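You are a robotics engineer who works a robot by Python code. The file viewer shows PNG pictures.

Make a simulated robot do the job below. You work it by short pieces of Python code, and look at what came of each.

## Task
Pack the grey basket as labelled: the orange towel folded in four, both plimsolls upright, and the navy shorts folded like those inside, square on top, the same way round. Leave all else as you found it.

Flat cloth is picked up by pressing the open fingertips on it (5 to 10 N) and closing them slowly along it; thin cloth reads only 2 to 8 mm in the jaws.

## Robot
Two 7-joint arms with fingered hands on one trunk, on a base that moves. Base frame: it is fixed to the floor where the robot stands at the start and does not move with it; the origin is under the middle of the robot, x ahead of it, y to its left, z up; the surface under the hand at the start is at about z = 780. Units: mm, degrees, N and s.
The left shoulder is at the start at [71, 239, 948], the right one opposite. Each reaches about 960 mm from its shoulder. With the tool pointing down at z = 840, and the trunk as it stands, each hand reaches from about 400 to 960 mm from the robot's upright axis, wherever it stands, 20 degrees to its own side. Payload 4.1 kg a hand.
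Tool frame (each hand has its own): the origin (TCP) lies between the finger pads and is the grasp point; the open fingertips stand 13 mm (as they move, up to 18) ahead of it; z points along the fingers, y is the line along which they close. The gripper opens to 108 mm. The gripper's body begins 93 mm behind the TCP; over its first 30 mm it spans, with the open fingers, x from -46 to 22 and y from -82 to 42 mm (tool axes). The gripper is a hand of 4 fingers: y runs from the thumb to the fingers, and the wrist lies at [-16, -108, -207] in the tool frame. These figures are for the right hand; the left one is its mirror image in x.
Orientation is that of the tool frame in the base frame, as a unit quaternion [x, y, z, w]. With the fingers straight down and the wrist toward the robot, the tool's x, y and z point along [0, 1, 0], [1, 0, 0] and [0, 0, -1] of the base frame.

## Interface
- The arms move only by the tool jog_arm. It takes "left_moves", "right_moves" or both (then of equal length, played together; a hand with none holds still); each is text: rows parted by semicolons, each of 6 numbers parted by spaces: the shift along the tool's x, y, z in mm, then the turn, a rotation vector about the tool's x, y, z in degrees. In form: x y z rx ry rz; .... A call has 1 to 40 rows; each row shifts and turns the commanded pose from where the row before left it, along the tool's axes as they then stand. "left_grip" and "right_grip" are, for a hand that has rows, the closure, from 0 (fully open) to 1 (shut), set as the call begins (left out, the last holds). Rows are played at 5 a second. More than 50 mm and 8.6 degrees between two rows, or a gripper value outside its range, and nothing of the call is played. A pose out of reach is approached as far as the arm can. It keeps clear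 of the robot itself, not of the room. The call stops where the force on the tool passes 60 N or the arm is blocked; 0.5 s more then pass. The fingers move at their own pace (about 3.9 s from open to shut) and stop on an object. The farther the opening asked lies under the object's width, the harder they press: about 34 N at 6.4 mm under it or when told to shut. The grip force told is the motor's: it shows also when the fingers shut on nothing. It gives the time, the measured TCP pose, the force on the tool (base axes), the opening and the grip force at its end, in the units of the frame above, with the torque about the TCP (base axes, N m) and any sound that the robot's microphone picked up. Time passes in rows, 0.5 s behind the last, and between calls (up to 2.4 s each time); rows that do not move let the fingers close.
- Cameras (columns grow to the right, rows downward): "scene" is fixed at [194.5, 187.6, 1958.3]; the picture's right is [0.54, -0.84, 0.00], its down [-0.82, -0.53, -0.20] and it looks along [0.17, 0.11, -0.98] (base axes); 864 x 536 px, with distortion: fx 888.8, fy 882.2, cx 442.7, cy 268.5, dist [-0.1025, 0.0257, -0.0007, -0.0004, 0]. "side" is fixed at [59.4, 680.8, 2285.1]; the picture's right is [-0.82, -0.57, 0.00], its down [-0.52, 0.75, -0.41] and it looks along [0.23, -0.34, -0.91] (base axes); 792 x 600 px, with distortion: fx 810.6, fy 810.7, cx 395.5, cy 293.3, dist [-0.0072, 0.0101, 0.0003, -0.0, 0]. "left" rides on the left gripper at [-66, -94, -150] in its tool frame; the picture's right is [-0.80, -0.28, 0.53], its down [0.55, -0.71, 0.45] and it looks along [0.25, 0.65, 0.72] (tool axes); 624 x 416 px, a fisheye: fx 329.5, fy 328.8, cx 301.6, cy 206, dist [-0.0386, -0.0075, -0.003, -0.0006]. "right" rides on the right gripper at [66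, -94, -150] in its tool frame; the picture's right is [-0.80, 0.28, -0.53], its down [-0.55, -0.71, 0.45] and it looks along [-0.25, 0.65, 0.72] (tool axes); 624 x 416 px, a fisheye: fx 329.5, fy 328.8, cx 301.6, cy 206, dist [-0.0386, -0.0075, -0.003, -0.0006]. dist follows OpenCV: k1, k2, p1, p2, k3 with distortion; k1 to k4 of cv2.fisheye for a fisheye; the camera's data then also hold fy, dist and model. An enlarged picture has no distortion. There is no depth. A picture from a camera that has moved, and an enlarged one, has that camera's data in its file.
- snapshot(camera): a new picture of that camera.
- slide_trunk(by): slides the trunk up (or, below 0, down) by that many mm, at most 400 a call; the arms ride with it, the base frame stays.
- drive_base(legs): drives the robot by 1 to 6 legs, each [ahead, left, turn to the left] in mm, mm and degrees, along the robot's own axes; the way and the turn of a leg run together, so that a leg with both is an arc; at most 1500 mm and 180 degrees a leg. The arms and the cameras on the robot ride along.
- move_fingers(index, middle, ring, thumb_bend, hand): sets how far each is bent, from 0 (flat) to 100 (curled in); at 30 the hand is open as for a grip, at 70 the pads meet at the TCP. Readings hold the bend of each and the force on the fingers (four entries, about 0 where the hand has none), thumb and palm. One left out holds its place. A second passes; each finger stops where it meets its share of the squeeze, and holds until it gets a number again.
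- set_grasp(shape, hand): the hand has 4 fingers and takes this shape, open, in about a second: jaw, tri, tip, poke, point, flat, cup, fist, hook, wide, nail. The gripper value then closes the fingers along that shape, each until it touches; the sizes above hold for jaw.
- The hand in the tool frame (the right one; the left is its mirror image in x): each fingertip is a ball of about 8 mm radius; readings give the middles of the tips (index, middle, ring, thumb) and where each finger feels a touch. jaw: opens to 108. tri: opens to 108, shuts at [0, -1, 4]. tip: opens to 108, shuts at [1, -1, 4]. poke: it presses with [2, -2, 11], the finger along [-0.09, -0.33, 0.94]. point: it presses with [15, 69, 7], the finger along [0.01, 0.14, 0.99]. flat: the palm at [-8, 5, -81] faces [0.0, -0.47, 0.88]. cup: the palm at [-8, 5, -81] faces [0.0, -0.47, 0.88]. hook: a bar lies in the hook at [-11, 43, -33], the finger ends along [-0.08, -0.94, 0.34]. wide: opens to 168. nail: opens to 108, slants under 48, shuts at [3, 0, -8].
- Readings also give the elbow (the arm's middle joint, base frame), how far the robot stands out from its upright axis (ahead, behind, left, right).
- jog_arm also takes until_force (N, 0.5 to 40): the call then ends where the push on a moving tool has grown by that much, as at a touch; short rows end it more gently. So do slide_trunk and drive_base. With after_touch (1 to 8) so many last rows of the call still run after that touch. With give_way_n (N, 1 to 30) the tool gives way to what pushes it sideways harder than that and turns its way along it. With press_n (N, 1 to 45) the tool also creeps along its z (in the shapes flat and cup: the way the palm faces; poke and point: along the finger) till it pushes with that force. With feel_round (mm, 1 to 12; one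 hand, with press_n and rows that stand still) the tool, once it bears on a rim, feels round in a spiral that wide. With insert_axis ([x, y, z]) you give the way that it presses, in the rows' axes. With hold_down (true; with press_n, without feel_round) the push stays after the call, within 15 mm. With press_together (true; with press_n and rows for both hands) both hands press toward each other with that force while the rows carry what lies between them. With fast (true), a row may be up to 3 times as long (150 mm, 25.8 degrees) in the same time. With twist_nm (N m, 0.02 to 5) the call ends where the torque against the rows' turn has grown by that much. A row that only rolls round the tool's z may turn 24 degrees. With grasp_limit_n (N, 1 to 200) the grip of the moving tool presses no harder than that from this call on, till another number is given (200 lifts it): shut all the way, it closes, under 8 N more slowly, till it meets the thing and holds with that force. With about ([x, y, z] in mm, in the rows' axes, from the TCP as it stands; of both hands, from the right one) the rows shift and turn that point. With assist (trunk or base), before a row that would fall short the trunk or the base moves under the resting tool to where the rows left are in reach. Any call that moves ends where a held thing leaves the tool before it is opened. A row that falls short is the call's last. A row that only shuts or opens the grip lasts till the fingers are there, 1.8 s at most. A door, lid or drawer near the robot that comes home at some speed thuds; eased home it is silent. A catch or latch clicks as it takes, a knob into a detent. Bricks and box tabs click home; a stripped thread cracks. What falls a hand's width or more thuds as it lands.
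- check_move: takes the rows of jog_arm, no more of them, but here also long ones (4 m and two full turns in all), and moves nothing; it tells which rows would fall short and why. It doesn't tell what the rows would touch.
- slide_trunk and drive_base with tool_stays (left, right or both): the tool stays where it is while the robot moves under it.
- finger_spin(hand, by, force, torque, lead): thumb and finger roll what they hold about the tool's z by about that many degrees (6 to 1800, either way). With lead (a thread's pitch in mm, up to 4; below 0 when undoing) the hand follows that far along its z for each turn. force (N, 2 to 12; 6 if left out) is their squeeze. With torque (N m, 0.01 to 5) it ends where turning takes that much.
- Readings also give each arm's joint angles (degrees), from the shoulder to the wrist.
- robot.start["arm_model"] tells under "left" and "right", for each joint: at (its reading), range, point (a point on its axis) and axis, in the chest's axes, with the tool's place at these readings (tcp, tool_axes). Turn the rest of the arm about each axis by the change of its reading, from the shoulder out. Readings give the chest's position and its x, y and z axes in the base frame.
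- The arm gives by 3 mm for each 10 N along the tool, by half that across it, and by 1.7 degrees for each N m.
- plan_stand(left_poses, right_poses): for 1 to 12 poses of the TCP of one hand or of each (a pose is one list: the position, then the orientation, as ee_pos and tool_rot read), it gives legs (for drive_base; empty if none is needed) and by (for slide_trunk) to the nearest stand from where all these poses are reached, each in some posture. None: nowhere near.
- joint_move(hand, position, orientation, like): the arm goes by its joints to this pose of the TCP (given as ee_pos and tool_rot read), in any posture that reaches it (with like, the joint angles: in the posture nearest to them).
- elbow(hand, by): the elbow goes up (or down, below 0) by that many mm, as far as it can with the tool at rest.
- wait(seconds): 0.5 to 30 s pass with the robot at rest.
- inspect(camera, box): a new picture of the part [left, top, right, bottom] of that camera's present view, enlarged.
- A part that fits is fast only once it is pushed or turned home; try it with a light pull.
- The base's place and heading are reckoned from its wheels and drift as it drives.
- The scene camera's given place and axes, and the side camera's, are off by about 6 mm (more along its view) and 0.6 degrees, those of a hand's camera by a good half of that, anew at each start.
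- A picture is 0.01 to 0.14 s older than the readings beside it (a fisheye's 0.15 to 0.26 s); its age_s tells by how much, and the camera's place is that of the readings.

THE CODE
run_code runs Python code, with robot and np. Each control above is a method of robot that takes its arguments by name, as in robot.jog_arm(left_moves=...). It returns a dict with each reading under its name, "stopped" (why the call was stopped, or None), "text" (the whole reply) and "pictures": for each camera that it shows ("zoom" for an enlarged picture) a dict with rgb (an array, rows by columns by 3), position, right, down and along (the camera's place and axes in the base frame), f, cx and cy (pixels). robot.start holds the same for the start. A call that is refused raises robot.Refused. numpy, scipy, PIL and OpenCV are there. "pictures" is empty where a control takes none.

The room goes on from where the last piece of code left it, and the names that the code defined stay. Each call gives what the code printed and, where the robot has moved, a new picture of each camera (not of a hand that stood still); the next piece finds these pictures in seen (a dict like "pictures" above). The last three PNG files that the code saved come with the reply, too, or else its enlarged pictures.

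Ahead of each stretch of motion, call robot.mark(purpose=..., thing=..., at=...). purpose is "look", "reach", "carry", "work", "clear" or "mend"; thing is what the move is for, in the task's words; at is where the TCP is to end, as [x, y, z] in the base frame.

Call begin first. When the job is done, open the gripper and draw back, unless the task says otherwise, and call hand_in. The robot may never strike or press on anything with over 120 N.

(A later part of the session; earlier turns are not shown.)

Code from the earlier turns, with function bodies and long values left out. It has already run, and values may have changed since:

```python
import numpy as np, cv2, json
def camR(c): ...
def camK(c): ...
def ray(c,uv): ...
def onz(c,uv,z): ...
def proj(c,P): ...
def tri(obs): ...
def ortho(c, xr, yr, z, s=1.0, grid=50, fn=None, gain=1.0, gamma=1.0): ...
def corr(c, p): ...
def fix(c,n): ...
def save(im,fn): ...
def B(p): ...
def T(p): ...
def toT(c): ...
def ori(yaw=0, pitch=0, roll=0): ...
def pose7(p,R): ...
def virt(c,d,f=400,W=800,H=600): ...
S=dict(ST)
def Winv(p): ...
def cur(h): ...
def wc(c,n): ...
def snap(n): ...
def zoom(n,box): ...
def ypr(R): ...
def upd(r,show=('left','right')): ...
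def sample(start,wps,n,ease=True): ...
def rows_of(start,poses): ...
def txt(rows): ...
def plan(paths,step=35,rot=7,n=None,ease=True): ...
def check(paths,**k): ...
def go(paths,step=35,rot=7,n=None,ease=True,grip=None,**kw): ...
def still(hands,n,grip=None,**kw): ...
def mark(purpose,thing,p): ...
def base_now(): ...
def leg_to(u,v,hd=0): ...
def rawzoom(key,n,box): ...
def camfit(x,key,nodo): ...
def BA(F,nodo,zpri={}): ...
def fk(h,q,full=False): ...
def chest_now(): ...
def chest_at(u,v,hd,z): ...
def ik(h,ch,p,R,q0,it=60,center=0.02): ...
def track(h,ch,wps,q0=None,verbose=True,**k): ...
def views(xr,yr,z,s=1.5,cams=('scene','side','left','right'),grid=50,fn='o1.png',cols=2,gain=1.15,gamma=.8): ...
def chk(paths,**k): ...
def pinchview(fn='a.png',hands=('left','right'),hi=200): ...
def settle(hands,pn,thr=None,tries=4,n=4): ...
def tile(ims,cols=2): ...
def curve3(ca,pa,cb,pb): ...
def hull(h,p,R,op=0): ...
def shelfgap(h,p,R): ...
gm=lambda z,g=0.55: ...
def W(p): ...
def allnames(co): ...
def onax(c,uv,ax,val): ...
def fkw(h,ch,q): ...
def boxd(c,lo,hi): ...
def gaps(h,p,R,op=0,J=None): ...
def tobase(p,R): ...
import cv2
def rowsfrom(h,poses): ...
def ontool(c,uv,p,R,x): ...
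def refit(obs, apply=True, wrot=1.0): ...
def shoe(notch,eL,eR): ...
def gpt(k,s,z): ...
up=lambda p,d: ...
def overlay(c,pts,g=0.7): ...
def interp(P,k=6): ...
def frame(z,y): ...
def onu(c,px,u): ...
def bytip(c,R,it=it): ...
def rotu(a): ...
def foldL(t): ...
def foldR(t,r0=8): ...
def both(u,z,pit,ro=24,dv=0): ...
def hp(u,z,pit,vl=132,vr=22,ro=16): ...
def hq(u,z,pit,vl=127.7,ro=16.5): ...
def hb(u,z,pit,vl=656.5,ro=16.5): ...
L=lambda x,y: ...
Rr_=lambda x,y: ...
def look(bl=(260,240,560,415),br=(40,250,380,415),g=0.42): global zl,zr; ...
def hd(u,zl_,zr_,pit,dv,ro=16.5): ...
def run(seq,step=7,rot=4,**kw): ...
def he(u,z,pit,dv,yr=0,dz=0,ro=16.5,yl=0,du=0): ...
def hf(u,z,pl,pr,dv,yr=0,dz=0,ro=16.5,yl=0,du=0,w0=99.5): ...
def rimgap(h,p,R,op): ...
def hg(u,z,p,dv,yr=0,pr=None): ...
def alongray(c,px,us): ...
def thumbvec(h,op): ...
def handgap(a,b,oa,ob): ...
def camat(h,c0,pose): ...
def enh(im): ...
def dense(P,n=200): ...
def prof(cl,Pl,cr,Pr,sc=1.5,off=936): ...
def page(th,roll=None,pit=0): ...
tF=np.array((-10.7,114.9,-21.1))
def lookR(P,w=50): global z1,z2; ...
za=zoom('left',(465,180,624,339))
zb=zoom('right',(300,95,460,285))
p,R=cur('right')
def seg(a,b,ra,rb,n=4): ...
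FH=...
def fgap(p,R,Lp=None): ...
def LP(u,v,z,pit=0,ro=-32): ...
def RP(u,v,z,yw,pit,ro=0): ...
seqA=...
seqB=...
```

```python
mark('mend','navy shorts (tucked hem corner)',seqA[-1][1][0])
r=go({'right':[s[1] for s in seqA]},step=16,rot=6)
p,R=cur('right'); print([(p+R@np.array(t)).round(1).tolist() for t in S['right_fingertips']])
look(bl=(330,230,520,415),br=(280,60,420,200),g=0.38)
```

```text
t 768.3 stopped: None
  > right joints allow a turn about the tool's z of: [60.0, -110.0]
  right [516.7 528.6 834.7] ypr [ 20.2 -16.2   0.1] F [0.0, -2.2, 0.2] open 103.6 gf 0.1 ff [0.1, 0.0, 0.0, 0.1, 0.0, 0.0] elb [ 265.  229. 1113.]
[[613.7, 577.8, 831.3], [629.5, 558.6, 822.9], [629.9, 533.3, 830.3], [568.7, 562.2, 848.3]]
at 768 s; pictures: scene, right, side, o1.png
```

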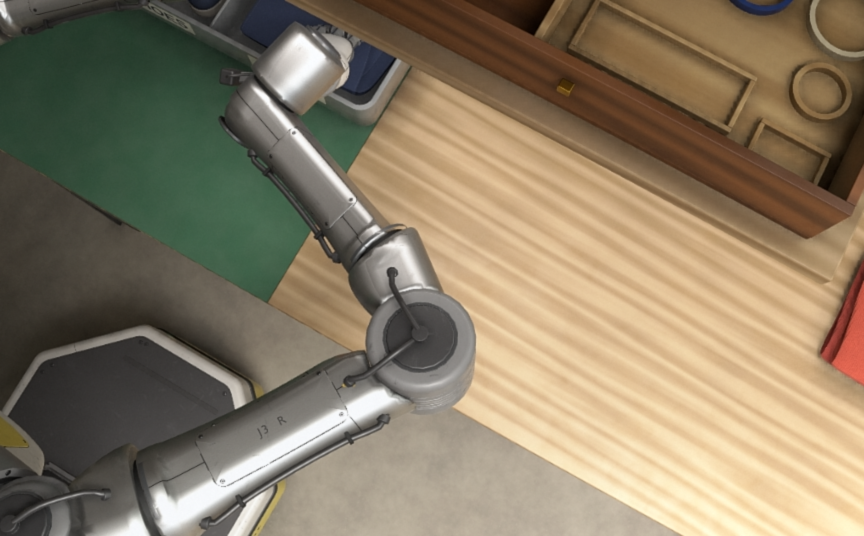

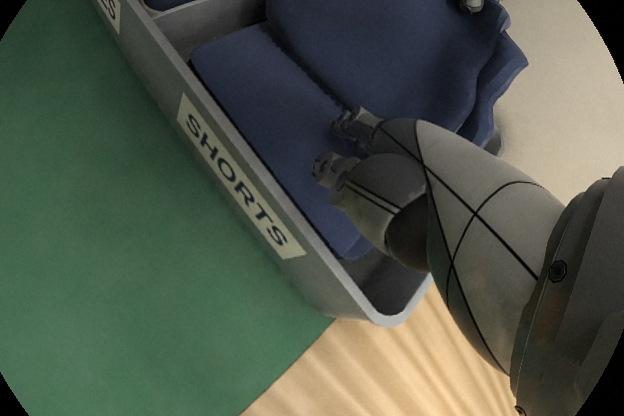

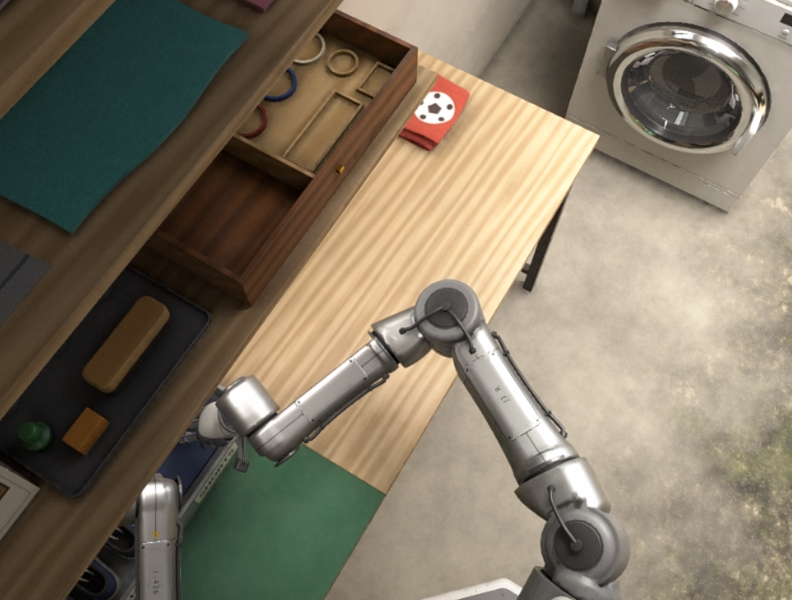

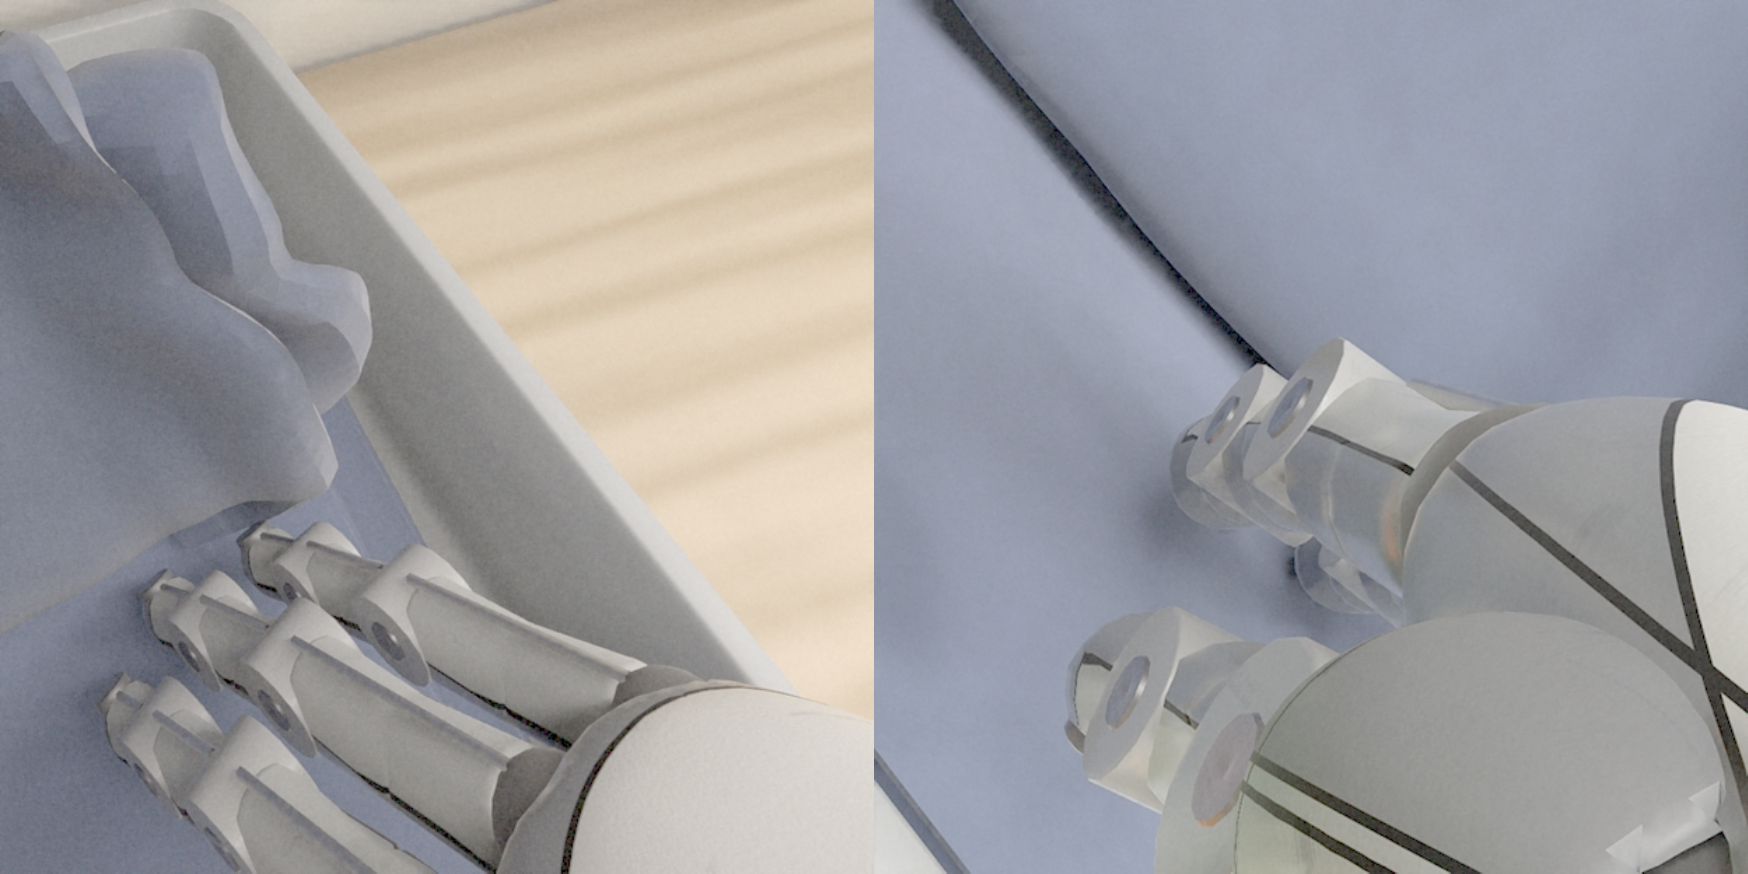

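```python
seqB=[(LP(689,599,948,7),RP(648,551,822.5,19,-12)),(LP(678,601,947,4),RP(668,542,822,18,-7)),(LP(663,604,945,1),RP(686,533,819.5,16,-3)),(LP(651,607,942,0),RP(700,527,817,15,0))]
for l,r_ in seqB: print(fgap(*r_,l))
mark('mend','navy shorts (tucked hem corner)',seqB[-1][1][0])
r=run(seqB,step=6,rot=4)
p,R=cur('right'); print([(p+R@np.array(t)).round(1).tolist() for t in S['right_fingertips']])
look(bl=(300,180,520,400),br=(280,30,480,200),g=0.38)
```

```text
{'front': 20, 'right': 37, 'corner': 56, 'low': 835, 'left': 83}
{'front': 24, 'right': 27, 'corner': 44, 'low': 829, 'left': 73}
{'front': 23, 'right': 17, 'corner': 34, 'low': 823, 'left': 69}
{'front': 21, 'right': 10, 'corner': 28, 'low': 817, 'left': 70}
17 ['every row is in reach']
t 772.2 stopped: None
  > left joints allow a turn about the tool's z of: [80.0, -80.0]
  > right joints allow a turn about the tool's z of: [100.0, -100.0]
  left [651.1 606.4 942.5] ypr [ -0.1   0.  -32. ] F [1.1, 3.9, 1.8] open 6.2 gf 12.3 ff [0.0, 0.1, 0.0, 0.1, 0.1, 0.0] elb [ 301.  952. 1003.]
  right [586.5 508.4 797.6] ypr [15.2  0.4 -0.1] F [-1.3, -1.4, 0.2] open 103.6 gf 0.1 ff [0.1, 1.3, 0.1, 0.0, 0.0, 0.1] elb [ 247.  219. 1058.]
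[[684.0, 548.1, 825.1], [700.4, 527.8, 820.9], [696.6, 502.4, 824.4], [635.0, 535.8, 827.8]]
at 772 s; pictures: scene, right, left, side, o1.png
```

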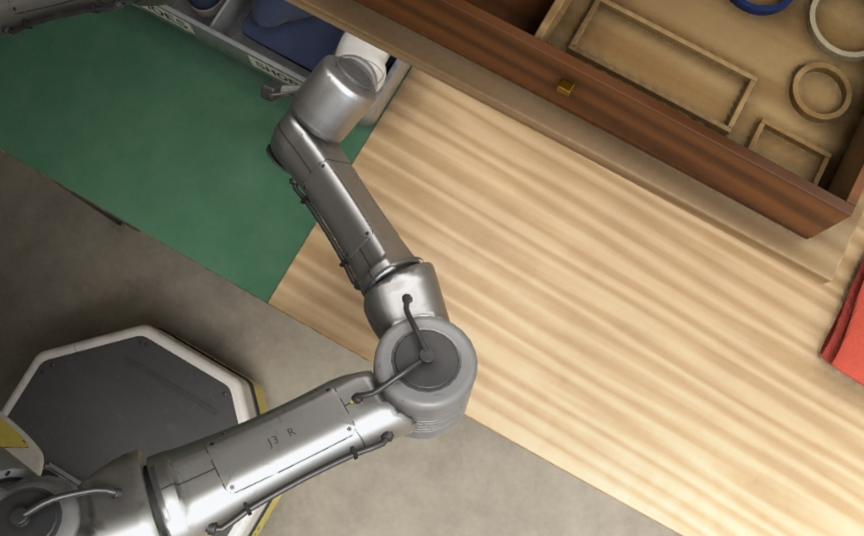

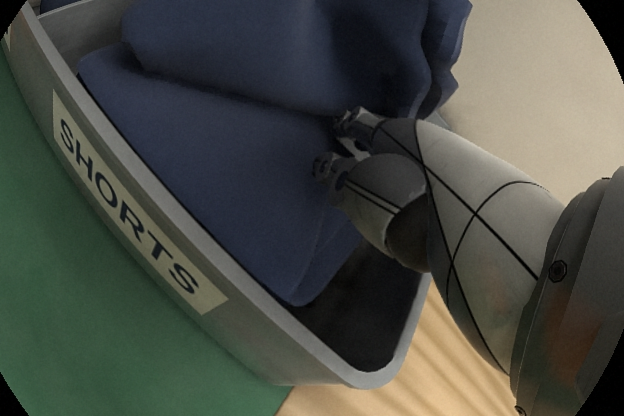

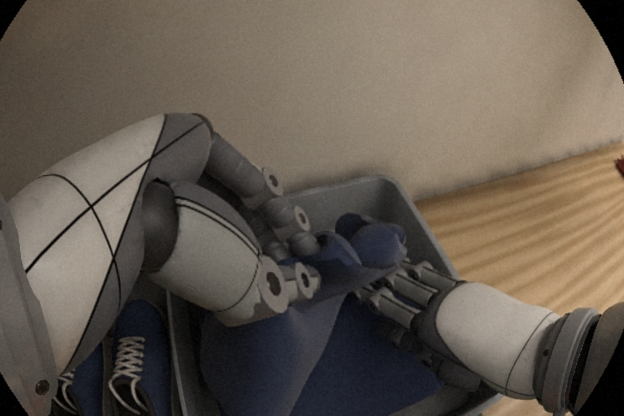

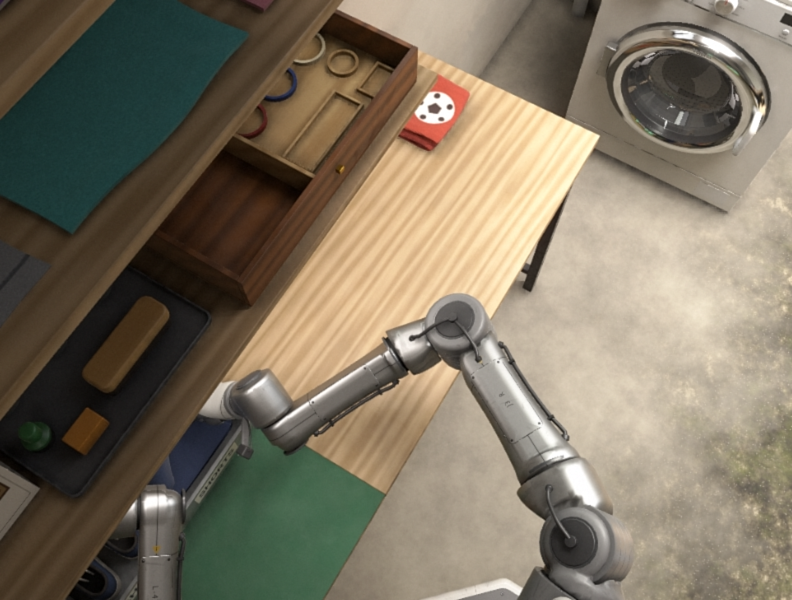

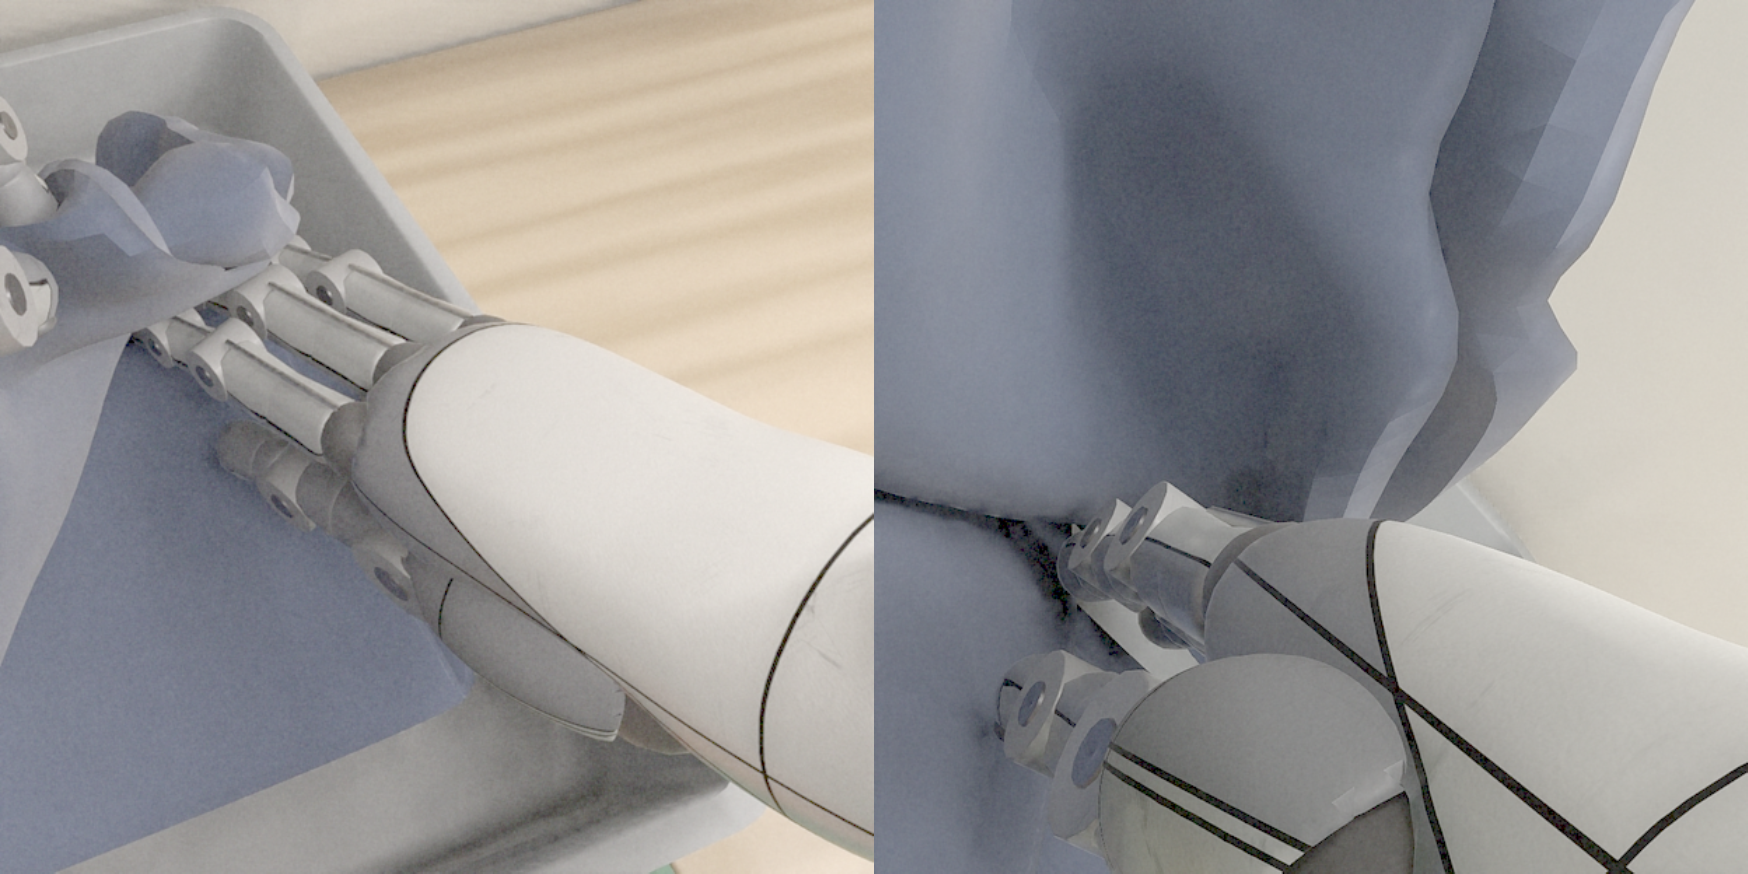

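```python
print(S['right_touch'],S['right_bend'])
z1=zoom('right',(305,90,395,180)); z2=zoom('left',(325,205,435,325))
save(tile([enh(cv2.resize(gm(z1,0.3),None,fx=1.45,fy=1.45)),enh(cv2.resize(gm(z2,0.34),None,fx=1.45,fy=1.45))]),'o2.png')
print(z1['position'],z2['position'])
```

```text
[None, [-11.0, 114.0, -15.4], None, None] [0.0, 0.0, 0.0, 30.0]
[477.3 546.3 949.8] [ 558.6  629.3 1101. ]
at 772 s; pictures: o2.png
```

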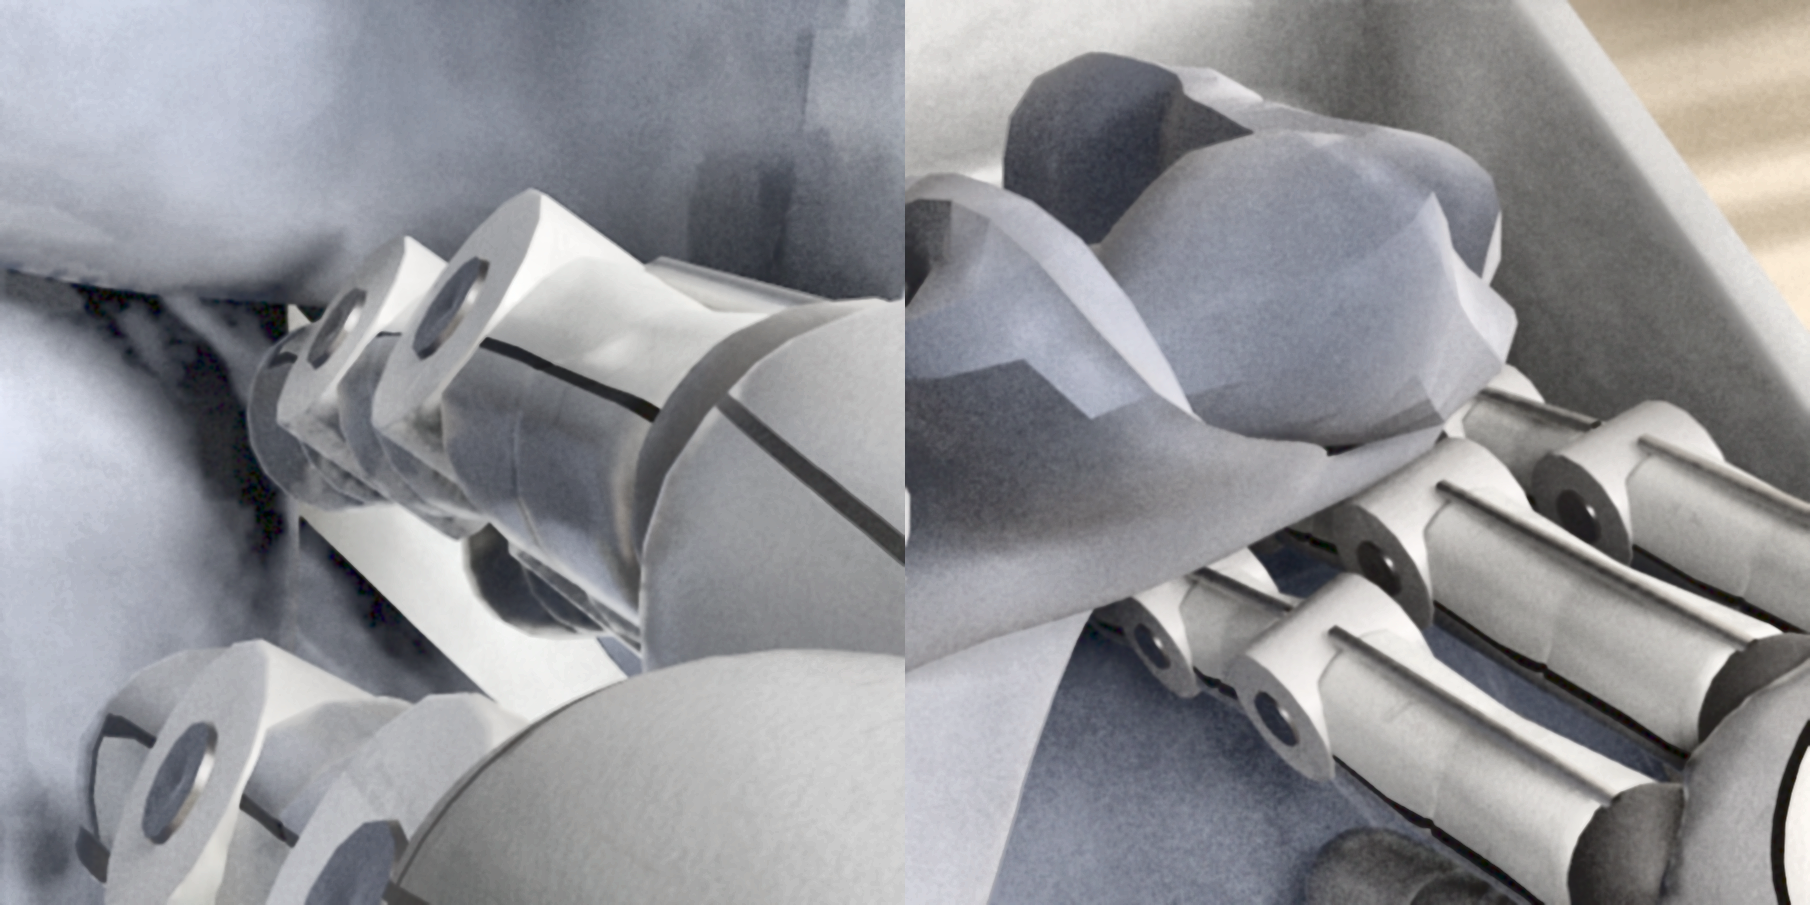

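```python
for px in [(10,270),(150,292),(290,305),(330,305),(612,648),(300,518),(490,695)]:
    print(px,[onz(z1,(px[0]/1.45,px[1]/1.45),z_).round().tolist() for z_ in (805,814,822,830)])
for px in [(1010,170),(1100,55),(1490,200),(1515,320),(1440,430),(1325,452)]:
    print(px,[onz(z2,((px[0]-905)/1.45,px[1]/1.45),z_).round().tolist() for z_ in (820,850,880,930)])
a=snap('right'); b=snap('left')
save(tile([cv2.resize(gm(a,0.42),None,fx=1.5,fy=1.5),cv2.resize(gm(b,0.42),None,fx=1.5,fy=1.5)]),'o0.png')
```

```text
(10, 270) [[695.0, 578.0, 805.0], [682.0, 576.0, 814.0], [670.0, 575.0, 822.0], [658.0, 573.0, 830.0]]
(150, 292) [[709.0, 570.0, 805.0], [694.0, 568.0, 814.0], [682.0, 567.0, 822.0], [669.0, 566.0, 830.0]]
(290, 305) [[725.0, 561.0, 805.0], [709.0, 560.0, 814.0], [696.0, 559.0, 822.0], [682.0, 558.0, 830.0]]
(330, 305) [[730.0, 558.0, 805.0], [714.0, 558.0, 814.0], [700.0, 557.0, 822.0], [686.0, 556.0, 830.0]]
(612, 648) [[725.0, 517.0, 805.0], [709.0, 519.0, 814.0], [695.0, 521.0, 822.0], [682.0, 522.0, 830.0]]
(300, 518) [[701.0, 546.0, 805.0], [688.0, 546.0, 814.0], [675.0, 546.0, 822.0], [663.0, 546.0, 830.0]]
(490, 695) [[704.0, 523.0, 805.0], [690.0, 525.0, 814.0], [677.0, 526.0, 822.0], [665.0, 527.0, 830.0]]
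(1010, 170) [[758.0, 539.0, 820.0], [736.0, 549.0, 850.0], [715.0, 559.0, 880.0], [680.0, 575.0, 930.0]]
(1100, 55) [[776.0, 516.0, 820.0], [753.0, 528.0, 850.0], [729.0, 541.0, 880.0], [691.0, 561.0, 930.0]]
(1490, 200) [[729.0, 470.0, 820.0], [711.0, 487.0, 850.0], [693.0, 504.0, 880.0], [662.0, 532.0, 930.0]]
(1515, 320) [[708.0, 477.0, 820.0], [692.0, 493.0, 850.0], [676.0, 510.0, 880.0], [649.0, 537.0, 930.0]]
(1440, 430) [[694.0, 497.0, 820.0], [680.0, 511.0, 850.0], [665.0, 525.0, 880.0], [641.0, 549.0, 930.0]]
(1325, 452) [[696.0, 514.0, 820.0], [681.0, 526.0, 850.0], [666.0, 539.0, 880.0], [642.0, 559.0, 930.0]]
at 772 s; pictures: o0.png
```

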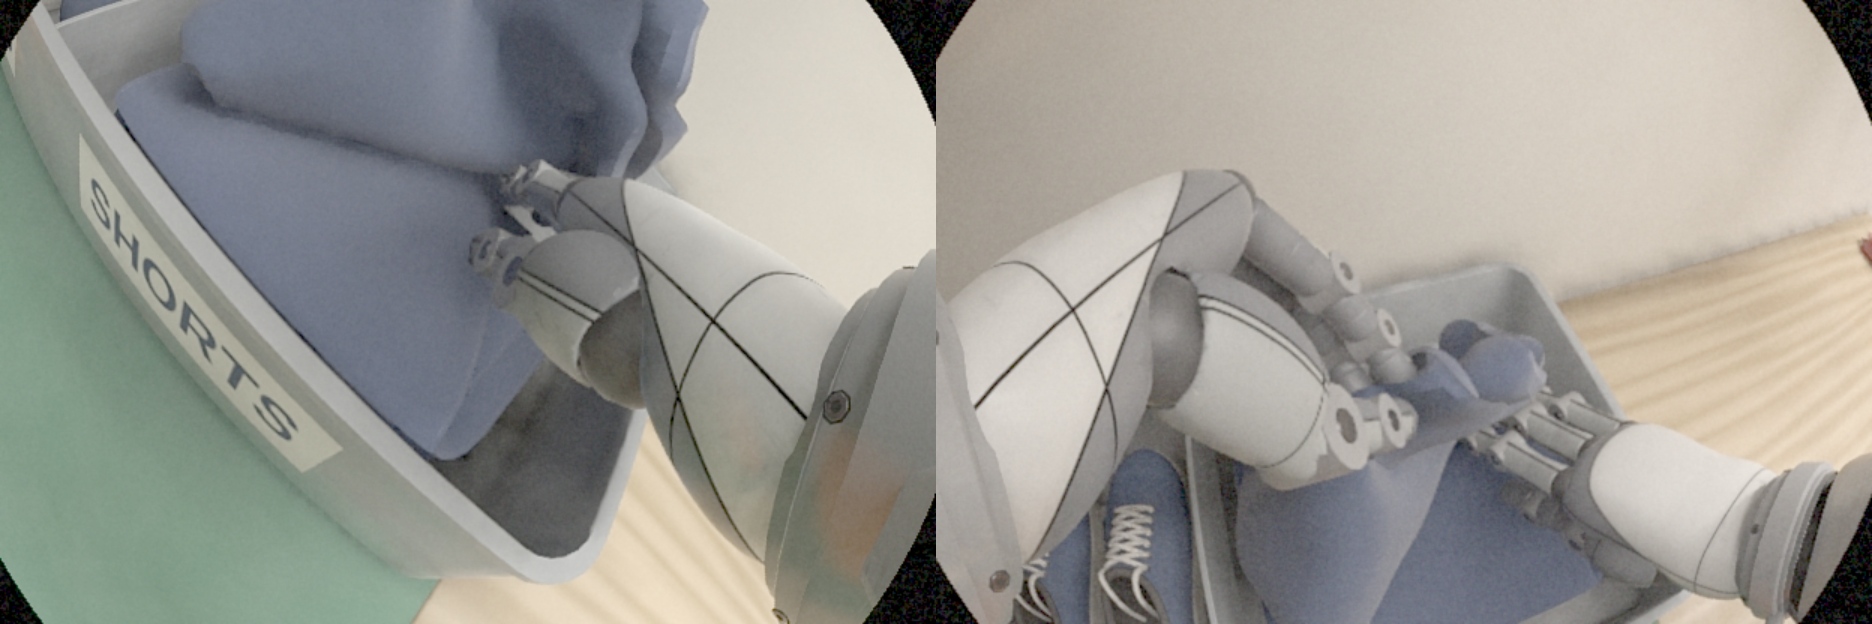

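```python
seqC=[(LP(650,605,934,0),RP(696,522,821,13,-1)),(LP(649,604,928,0),RP(676,516,822.5,9,-5))]
seqD=[(LP(648,603,925,0),RP(655,515,823,7,-10)),(LP(648,603,925,0),RP(632,515,825,7,-16))]
for l,r_ in seqC+seqD: print(fgap(*r_,l))
mark('mend','navy shorts (tucked hem corner)',seqD[-1][1][0])
r=run(seqC,step=5,rot=3)
p,R=cur('right'); print([(p+R@np.array(t)).round(1).tolist() for t in S['right_fingertips']])
z1=zoom('right',(295,70,415,190)); z2=zoom('left',(325,200,455,340))
save(tile([enh(cv2.resize(gm(z1,0.3),None,fx=1.45,fy=1.45)),enh(cv2.resize(gm(z2,0.34),None,fx=1.45,fy=1.45))]),'o2.png')
```

```text
{'front': 25, 'right': 8, 'corner': 31, 'low': 822, 'left': 63}
{'front': 24, 'right': 6, 'corner': 37, 'low': 828, 'left': 62}
{'front': 21, 'right': 8, 'corner': 44, 'low': 833, 'left': 61}
{'front': 18, 'right': 9, 'corner': 47, 'low': 841, 'left': 65}
9 ['every row is in reach']
t 774.7 stopped: None
  > left joints allow a turn about the tool's z of: [80.0, -80.0]
  > right joints allow a turn about the tool's z of: [90.0, -120.0]
  left [649.1 603.9 927.7] ypr [ -0.1   0.  -32. ] F [0.1, 3.2, 1.0] open 6.2 gf 12.2 ff [0.0, 0.0, 0.1, 0.0, 0.1, 0.1] elb [297. 951. 994.]
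  right [559.4 508.  810.8] ypr [ 8.8 -5.   0.1] F [0.5, -2.2, 0.1] open 103.6 gf 0.0 ff [0.0, 0.5, 0.0, 0.0, 0.0, 0.1] elb [ 250.  218. 1074.]
[[662.8, 536.9, 828.3], [675.1, 514.5, 821.4], [670.2, 490.1, 827.4], [613.2, 530.1, 835.9]]
at 775 s; pictures: scene, right, left, side, o2.png
```

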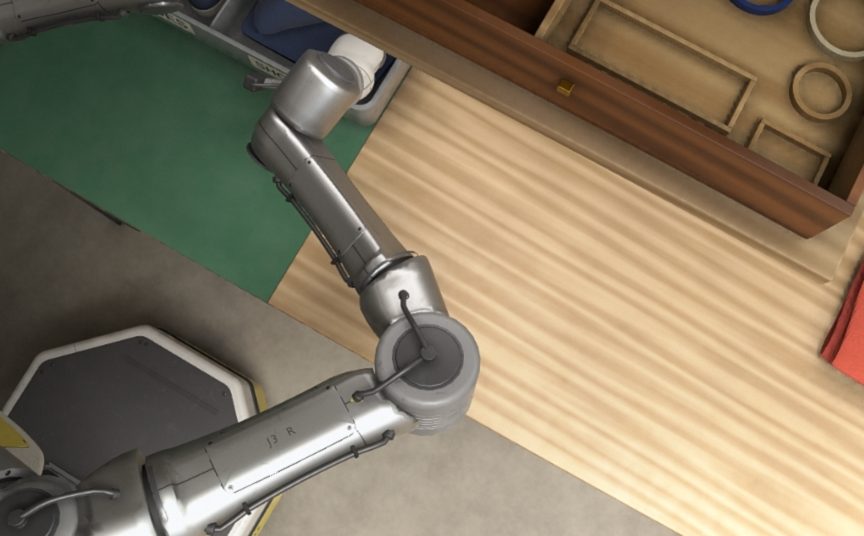

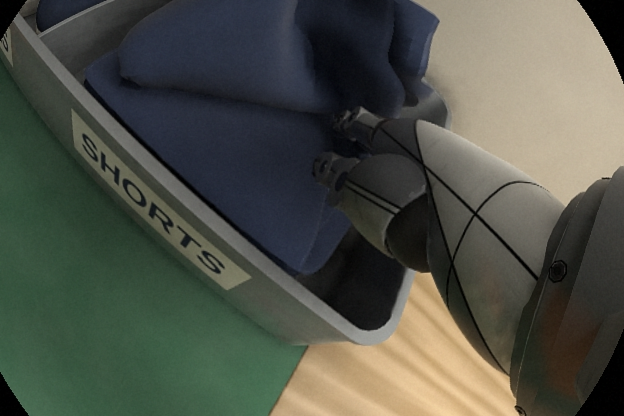

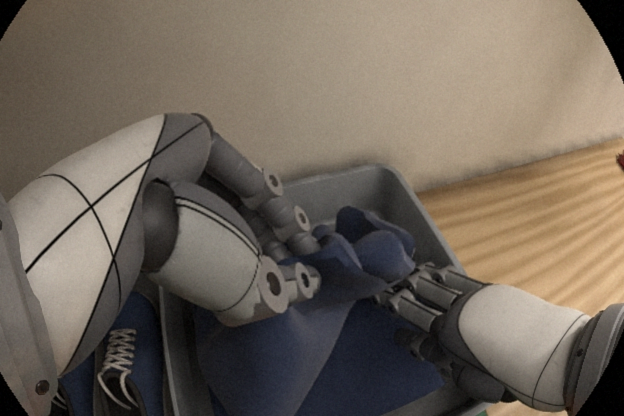

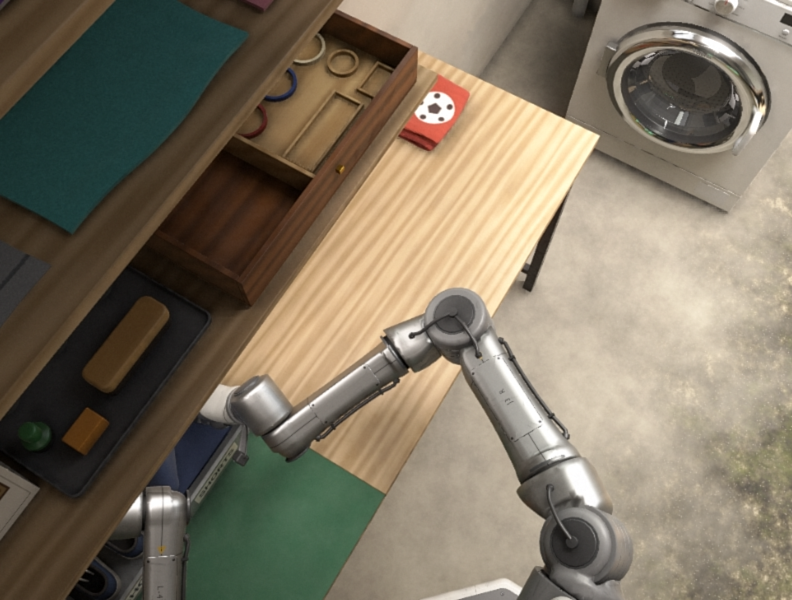

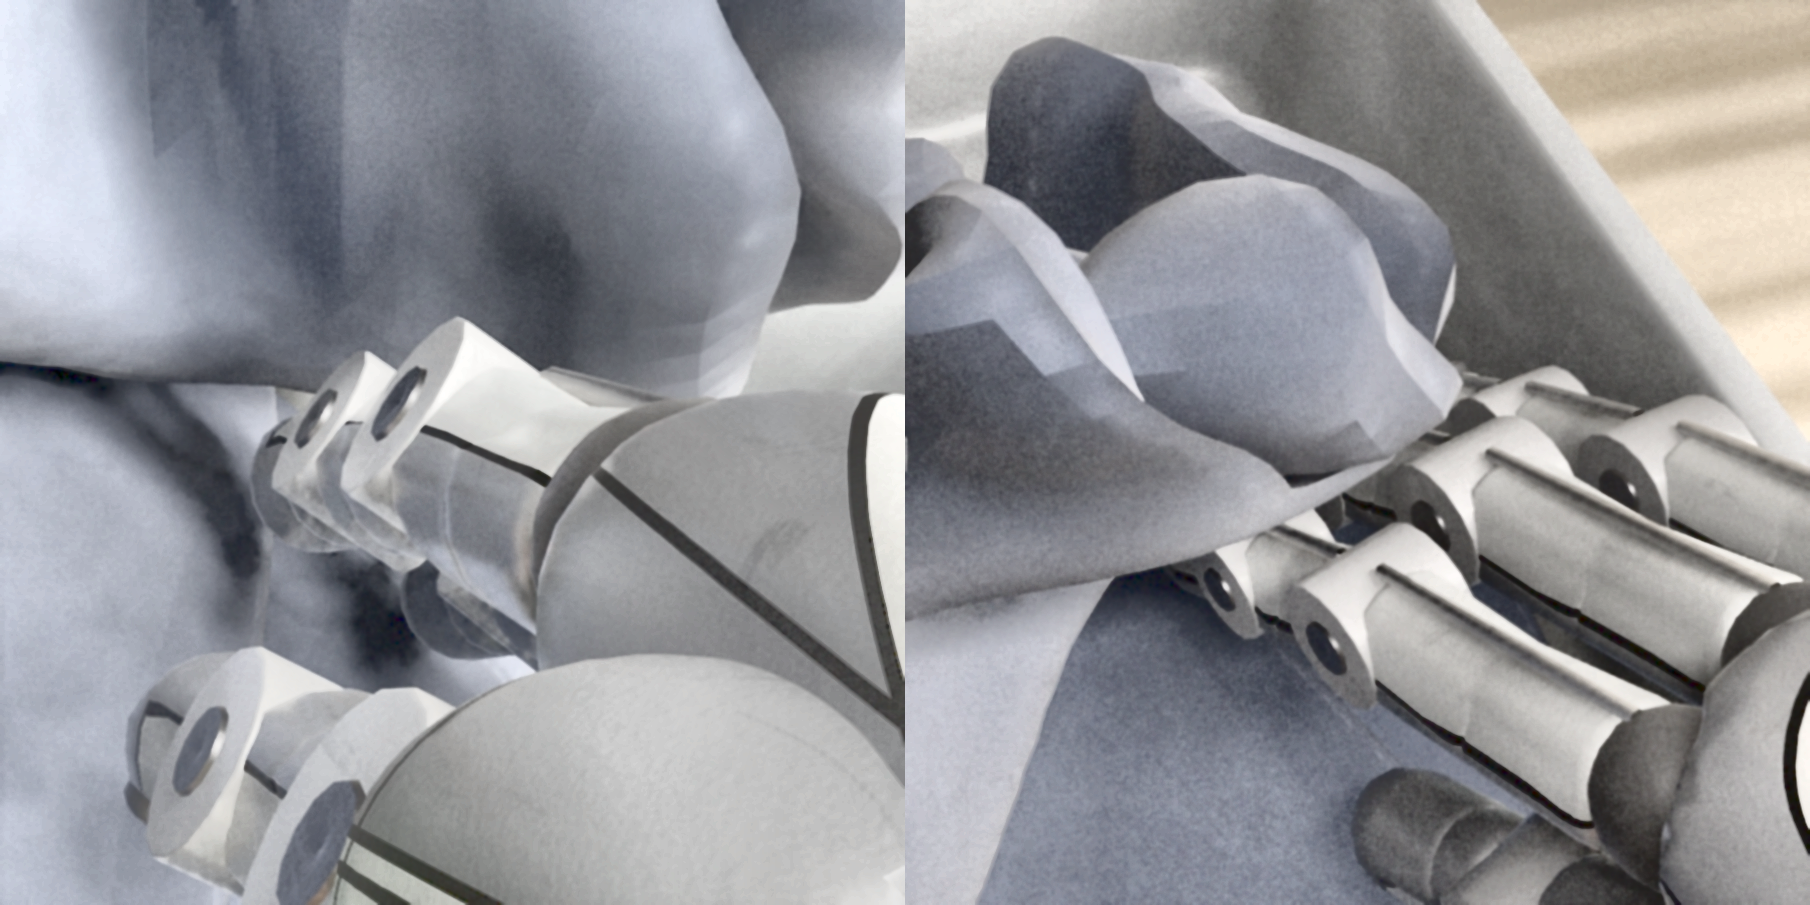

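```python
seqD=[(LP(648,603,924,0),RP(655,515,823.5,7,-9)),(LP(647,602,921,0),RP(628,516,825,8,-15))]
for l,r_ in seqD: print(fgap(*r_,l))
r=run(seqD,step=6,rot=3)
p,R=cur('right'); print([(p+R@np.array(t)).round(1).tolist() for t in S['right_fingertips']])
z1=zoom('right',(295,50,435,190)); z2=zoom('left',(325,190,475,370))
save(tile([enh(cv2.resize(gm(z1,0.3),None,fx=1.45,fy=1.45)),enh(cv2.resize(gm(z2,0.34),None,fx=1.45,fy=1.45))]),'o2.png')
```

```text
{'front': 20, 'right': 8, 'corner': 42, 'low': 833, 'left': 61}
{'front': 13, 'right': 9, 'corner': 44, 'low': 840, 'left': 66}
12 ['every row is in reach']
t 777.6 stopped: None
  > left joints allow a turn about the tool's z of: [80.0, -80.0]
  > right joints allow a turn about the tool's z of: [70.0, -130.0]
  left [647.3 602.5 921. ] ypr [  0.3  -0.1 -32. ] F [-0.6, 3.0, 1.3] open 6.2 gf 11.7 ff [0.0, 0.1, 0.0, 0.0, 0.1, 0.2] elb [295. 950. 990.]
  right [511.8 510.7 834.8] ypr [  7.9 -15.2  -0.2] F [-0.3, -3.1, -2.8] open 103.6 gf 0.0 ff [0.0, 0.1, 0.1, 0.0, 0.0, 0.0] elb [ 254.  216. 1100.]
[[617.1, 538.2, 833.2], [628.2, 515.7, 825.2], [623.6, 491.3, 832.5], [569.5, 532.6, 849.4]]
at 778 s; pictures: scene, right, left, side, o2.png
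```

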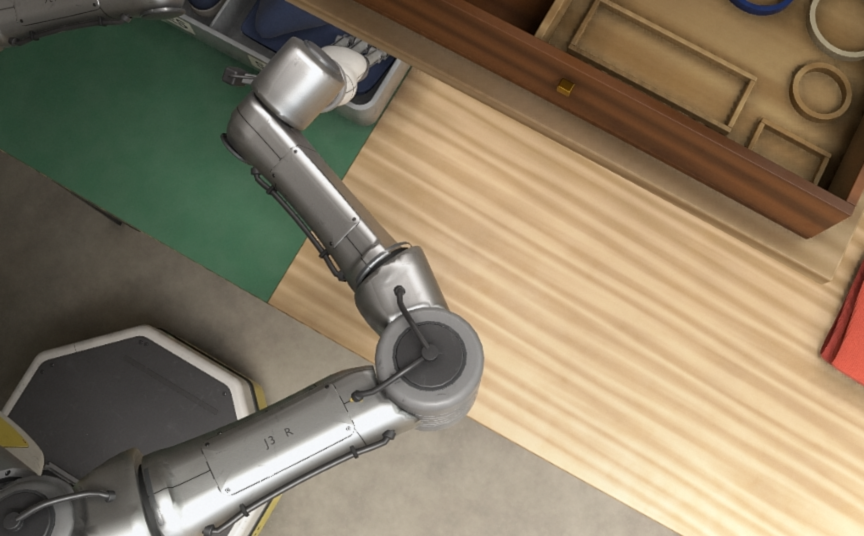

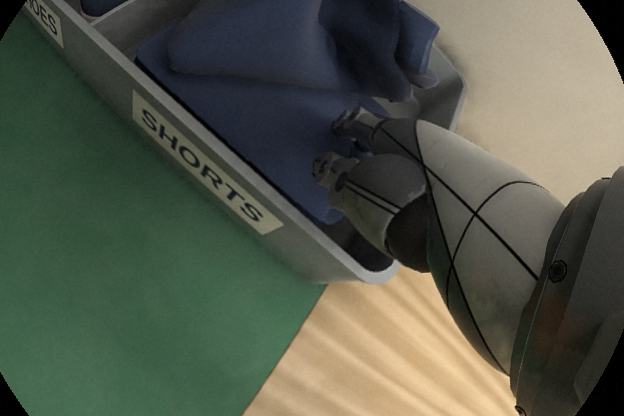

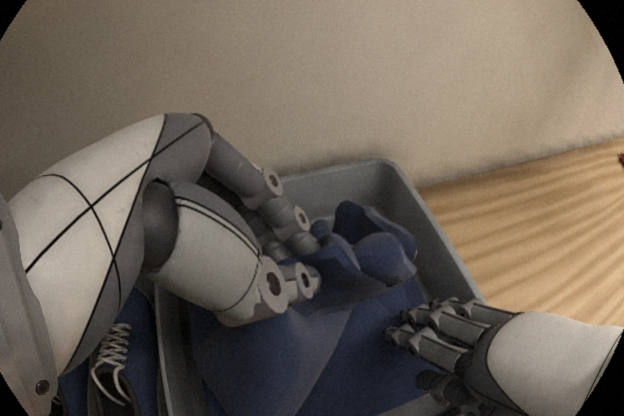

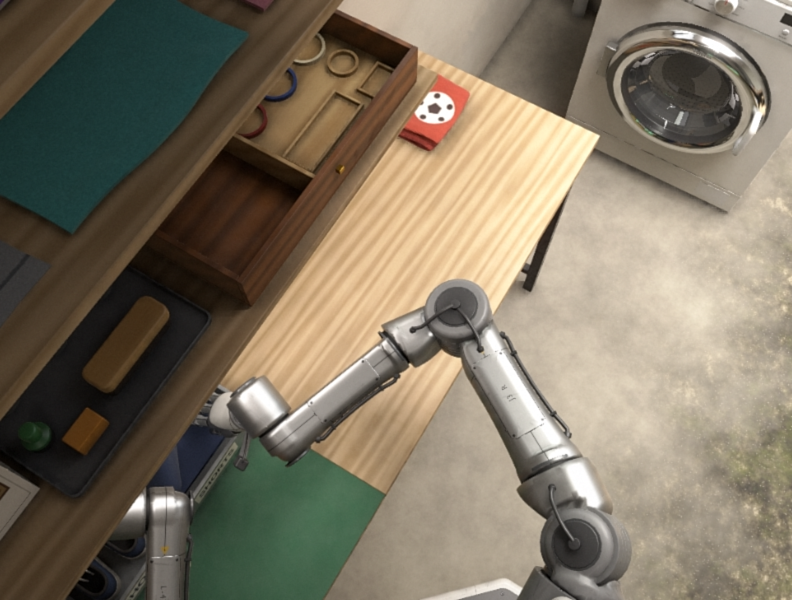

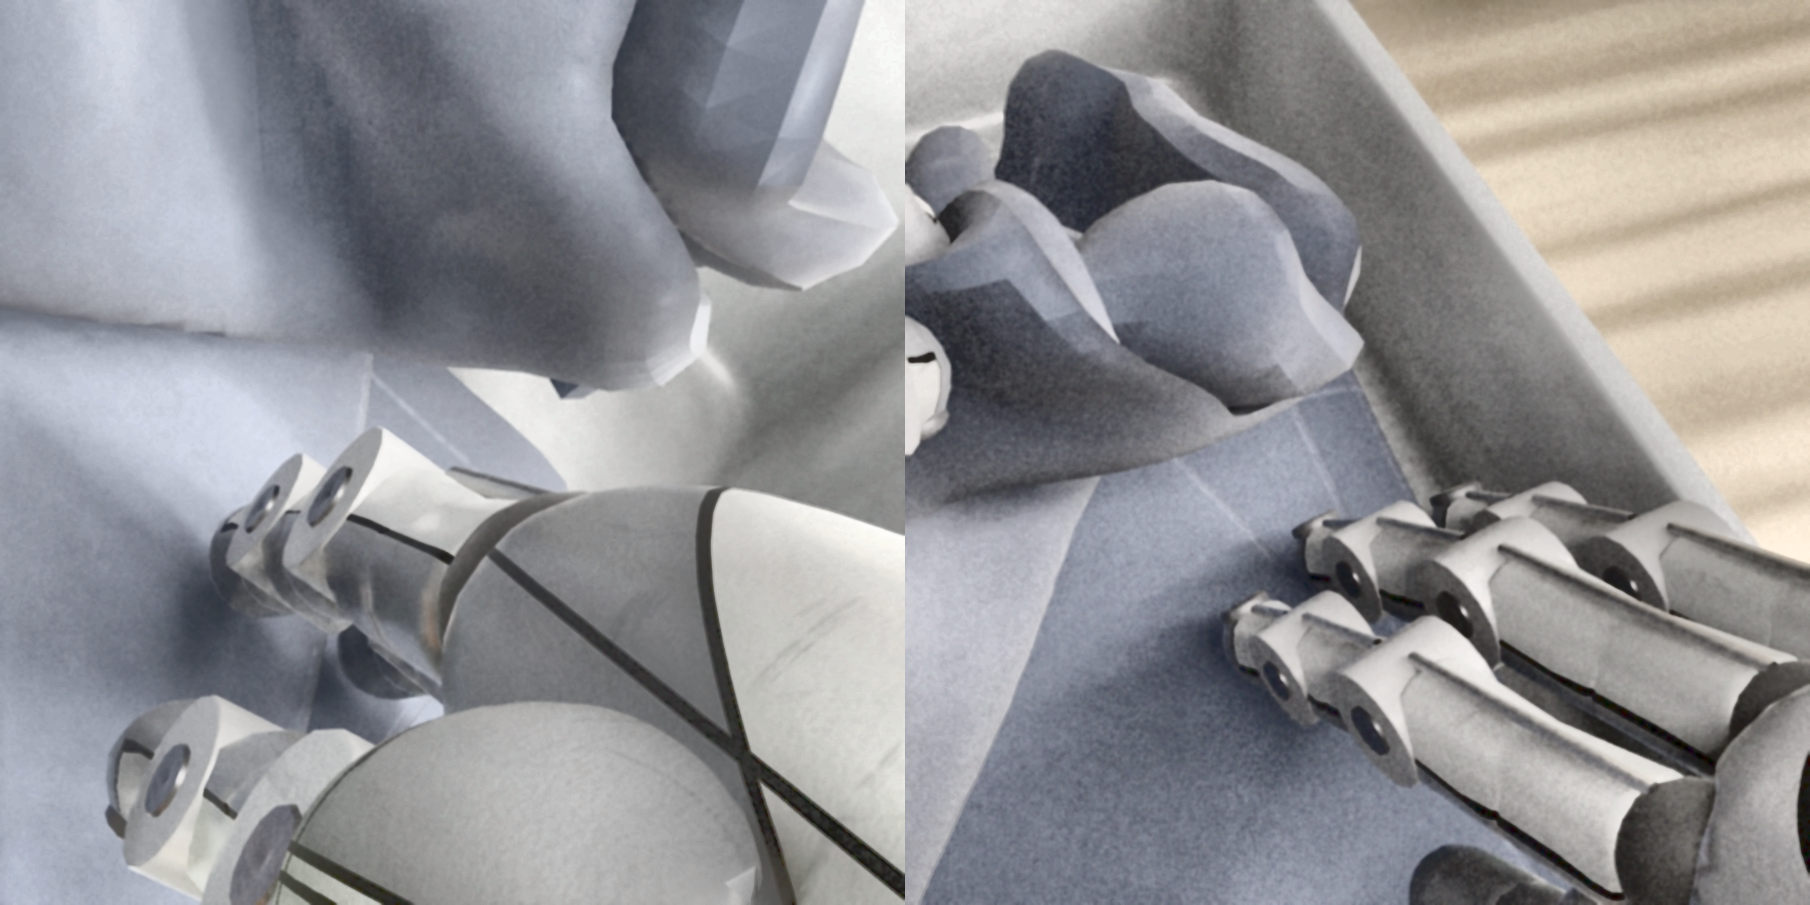

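```python
A1=lambda x,y:(x/1.45,y/1.45); A2=lambda x,y:((x-905)/1.45,y/1.45)
for a in [(660,382),(707,320),(565,395),(893,222),(803,288),(790,203),(612,110),(830,145)]:
    res=sorted([(tri([(z1,A1(*a)),(z2,A2(*b))])[1][0],b,tri([(z1,A1(*a)),(z2,A2(*b))])[0].tolist()) for b in [(1340,388),(1362,345),(1360,255),(1345,305),(1320,190),(1232,412),(1300,392),(1290,240),(1050,52),(1130,75)]])[:2]
    print(a,res,'| z813',onz(z1,A1(*a),813).round())
for a in [(10,305),(200,332),(370,352),(540,372)]: print(a,[onz(z1,A1(*a),z_).round().tolist() for z_ in (813,825)])
```

```text
(660, 382) [(1.1, (1340, 388), [638.9, 522.9, 876.5]), (2.4, (1130, 75), [798.2, 480.5, 767.7])] | z813 [731. 499. 813.]
(707, 320) [(0.1, (1130, 75), [775.3, 492.6, 798.6]), (1.3, (1362, 345), [639.7, 523.3, 886.8])] | z813 [753. 498. 813.]
(565, 395) [(1.0, (1300, 392), [645.4, 525.4, 862.4]), (3.9, (1340, 388), [640.5, 524.1, 868.0])] | z813 [710. 512. 813.]
(893, 222) [(1.2, (1320, 190), [667.2, 514.9, 892.9]), (1.8, (1360, 255), [648.3, 520.2, 902.6])] | z813 [820. 475. 813.]
(803, 288) [(1.4, (1360, 255), [654.3, 516.0, 888.9]), (2.1, (1345, 305), [646.1, 521.0, 891.8])] | z813 [782. 485. 813.]
(790, 203) [(0.0, (1290, 240), [660.6, 524.7, 889.9]), (0.2, (1345, 305), [640.8, 528.7, 901.1])] | z813 [797. 496. 813.]
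(612, 110) [(1.3, (1232, 412), [631.0, 550.9, 898.7]), (3.5, (1300, 392), [627.0, 547.3, 903.9])] | z813 [774. 535. 813.]
(830, 145) [(0.6, (1345, 305), [637.0, 532.3, 909.5]), (0.9, (1290, 240), [655.4, 528.9, 899.6])] | z813 [821. 496. 813.]
(10, 305) [[637.0, 587.0, 813.0], [625.0, 586.0, 825.0]]
(200, 332) [[660.0, 565.0, 813.0], [647.0, 565.0, 825.0]]
(370, 352) [[683.0, 543.0, 813.0], [669.0, 544.0, 825.0]]
(540, 372) [[710.0, 518.0, 813.0], [694.0, 521.0, 825.0]]
at 778 s; pictures: none, as the robot has not moved
```

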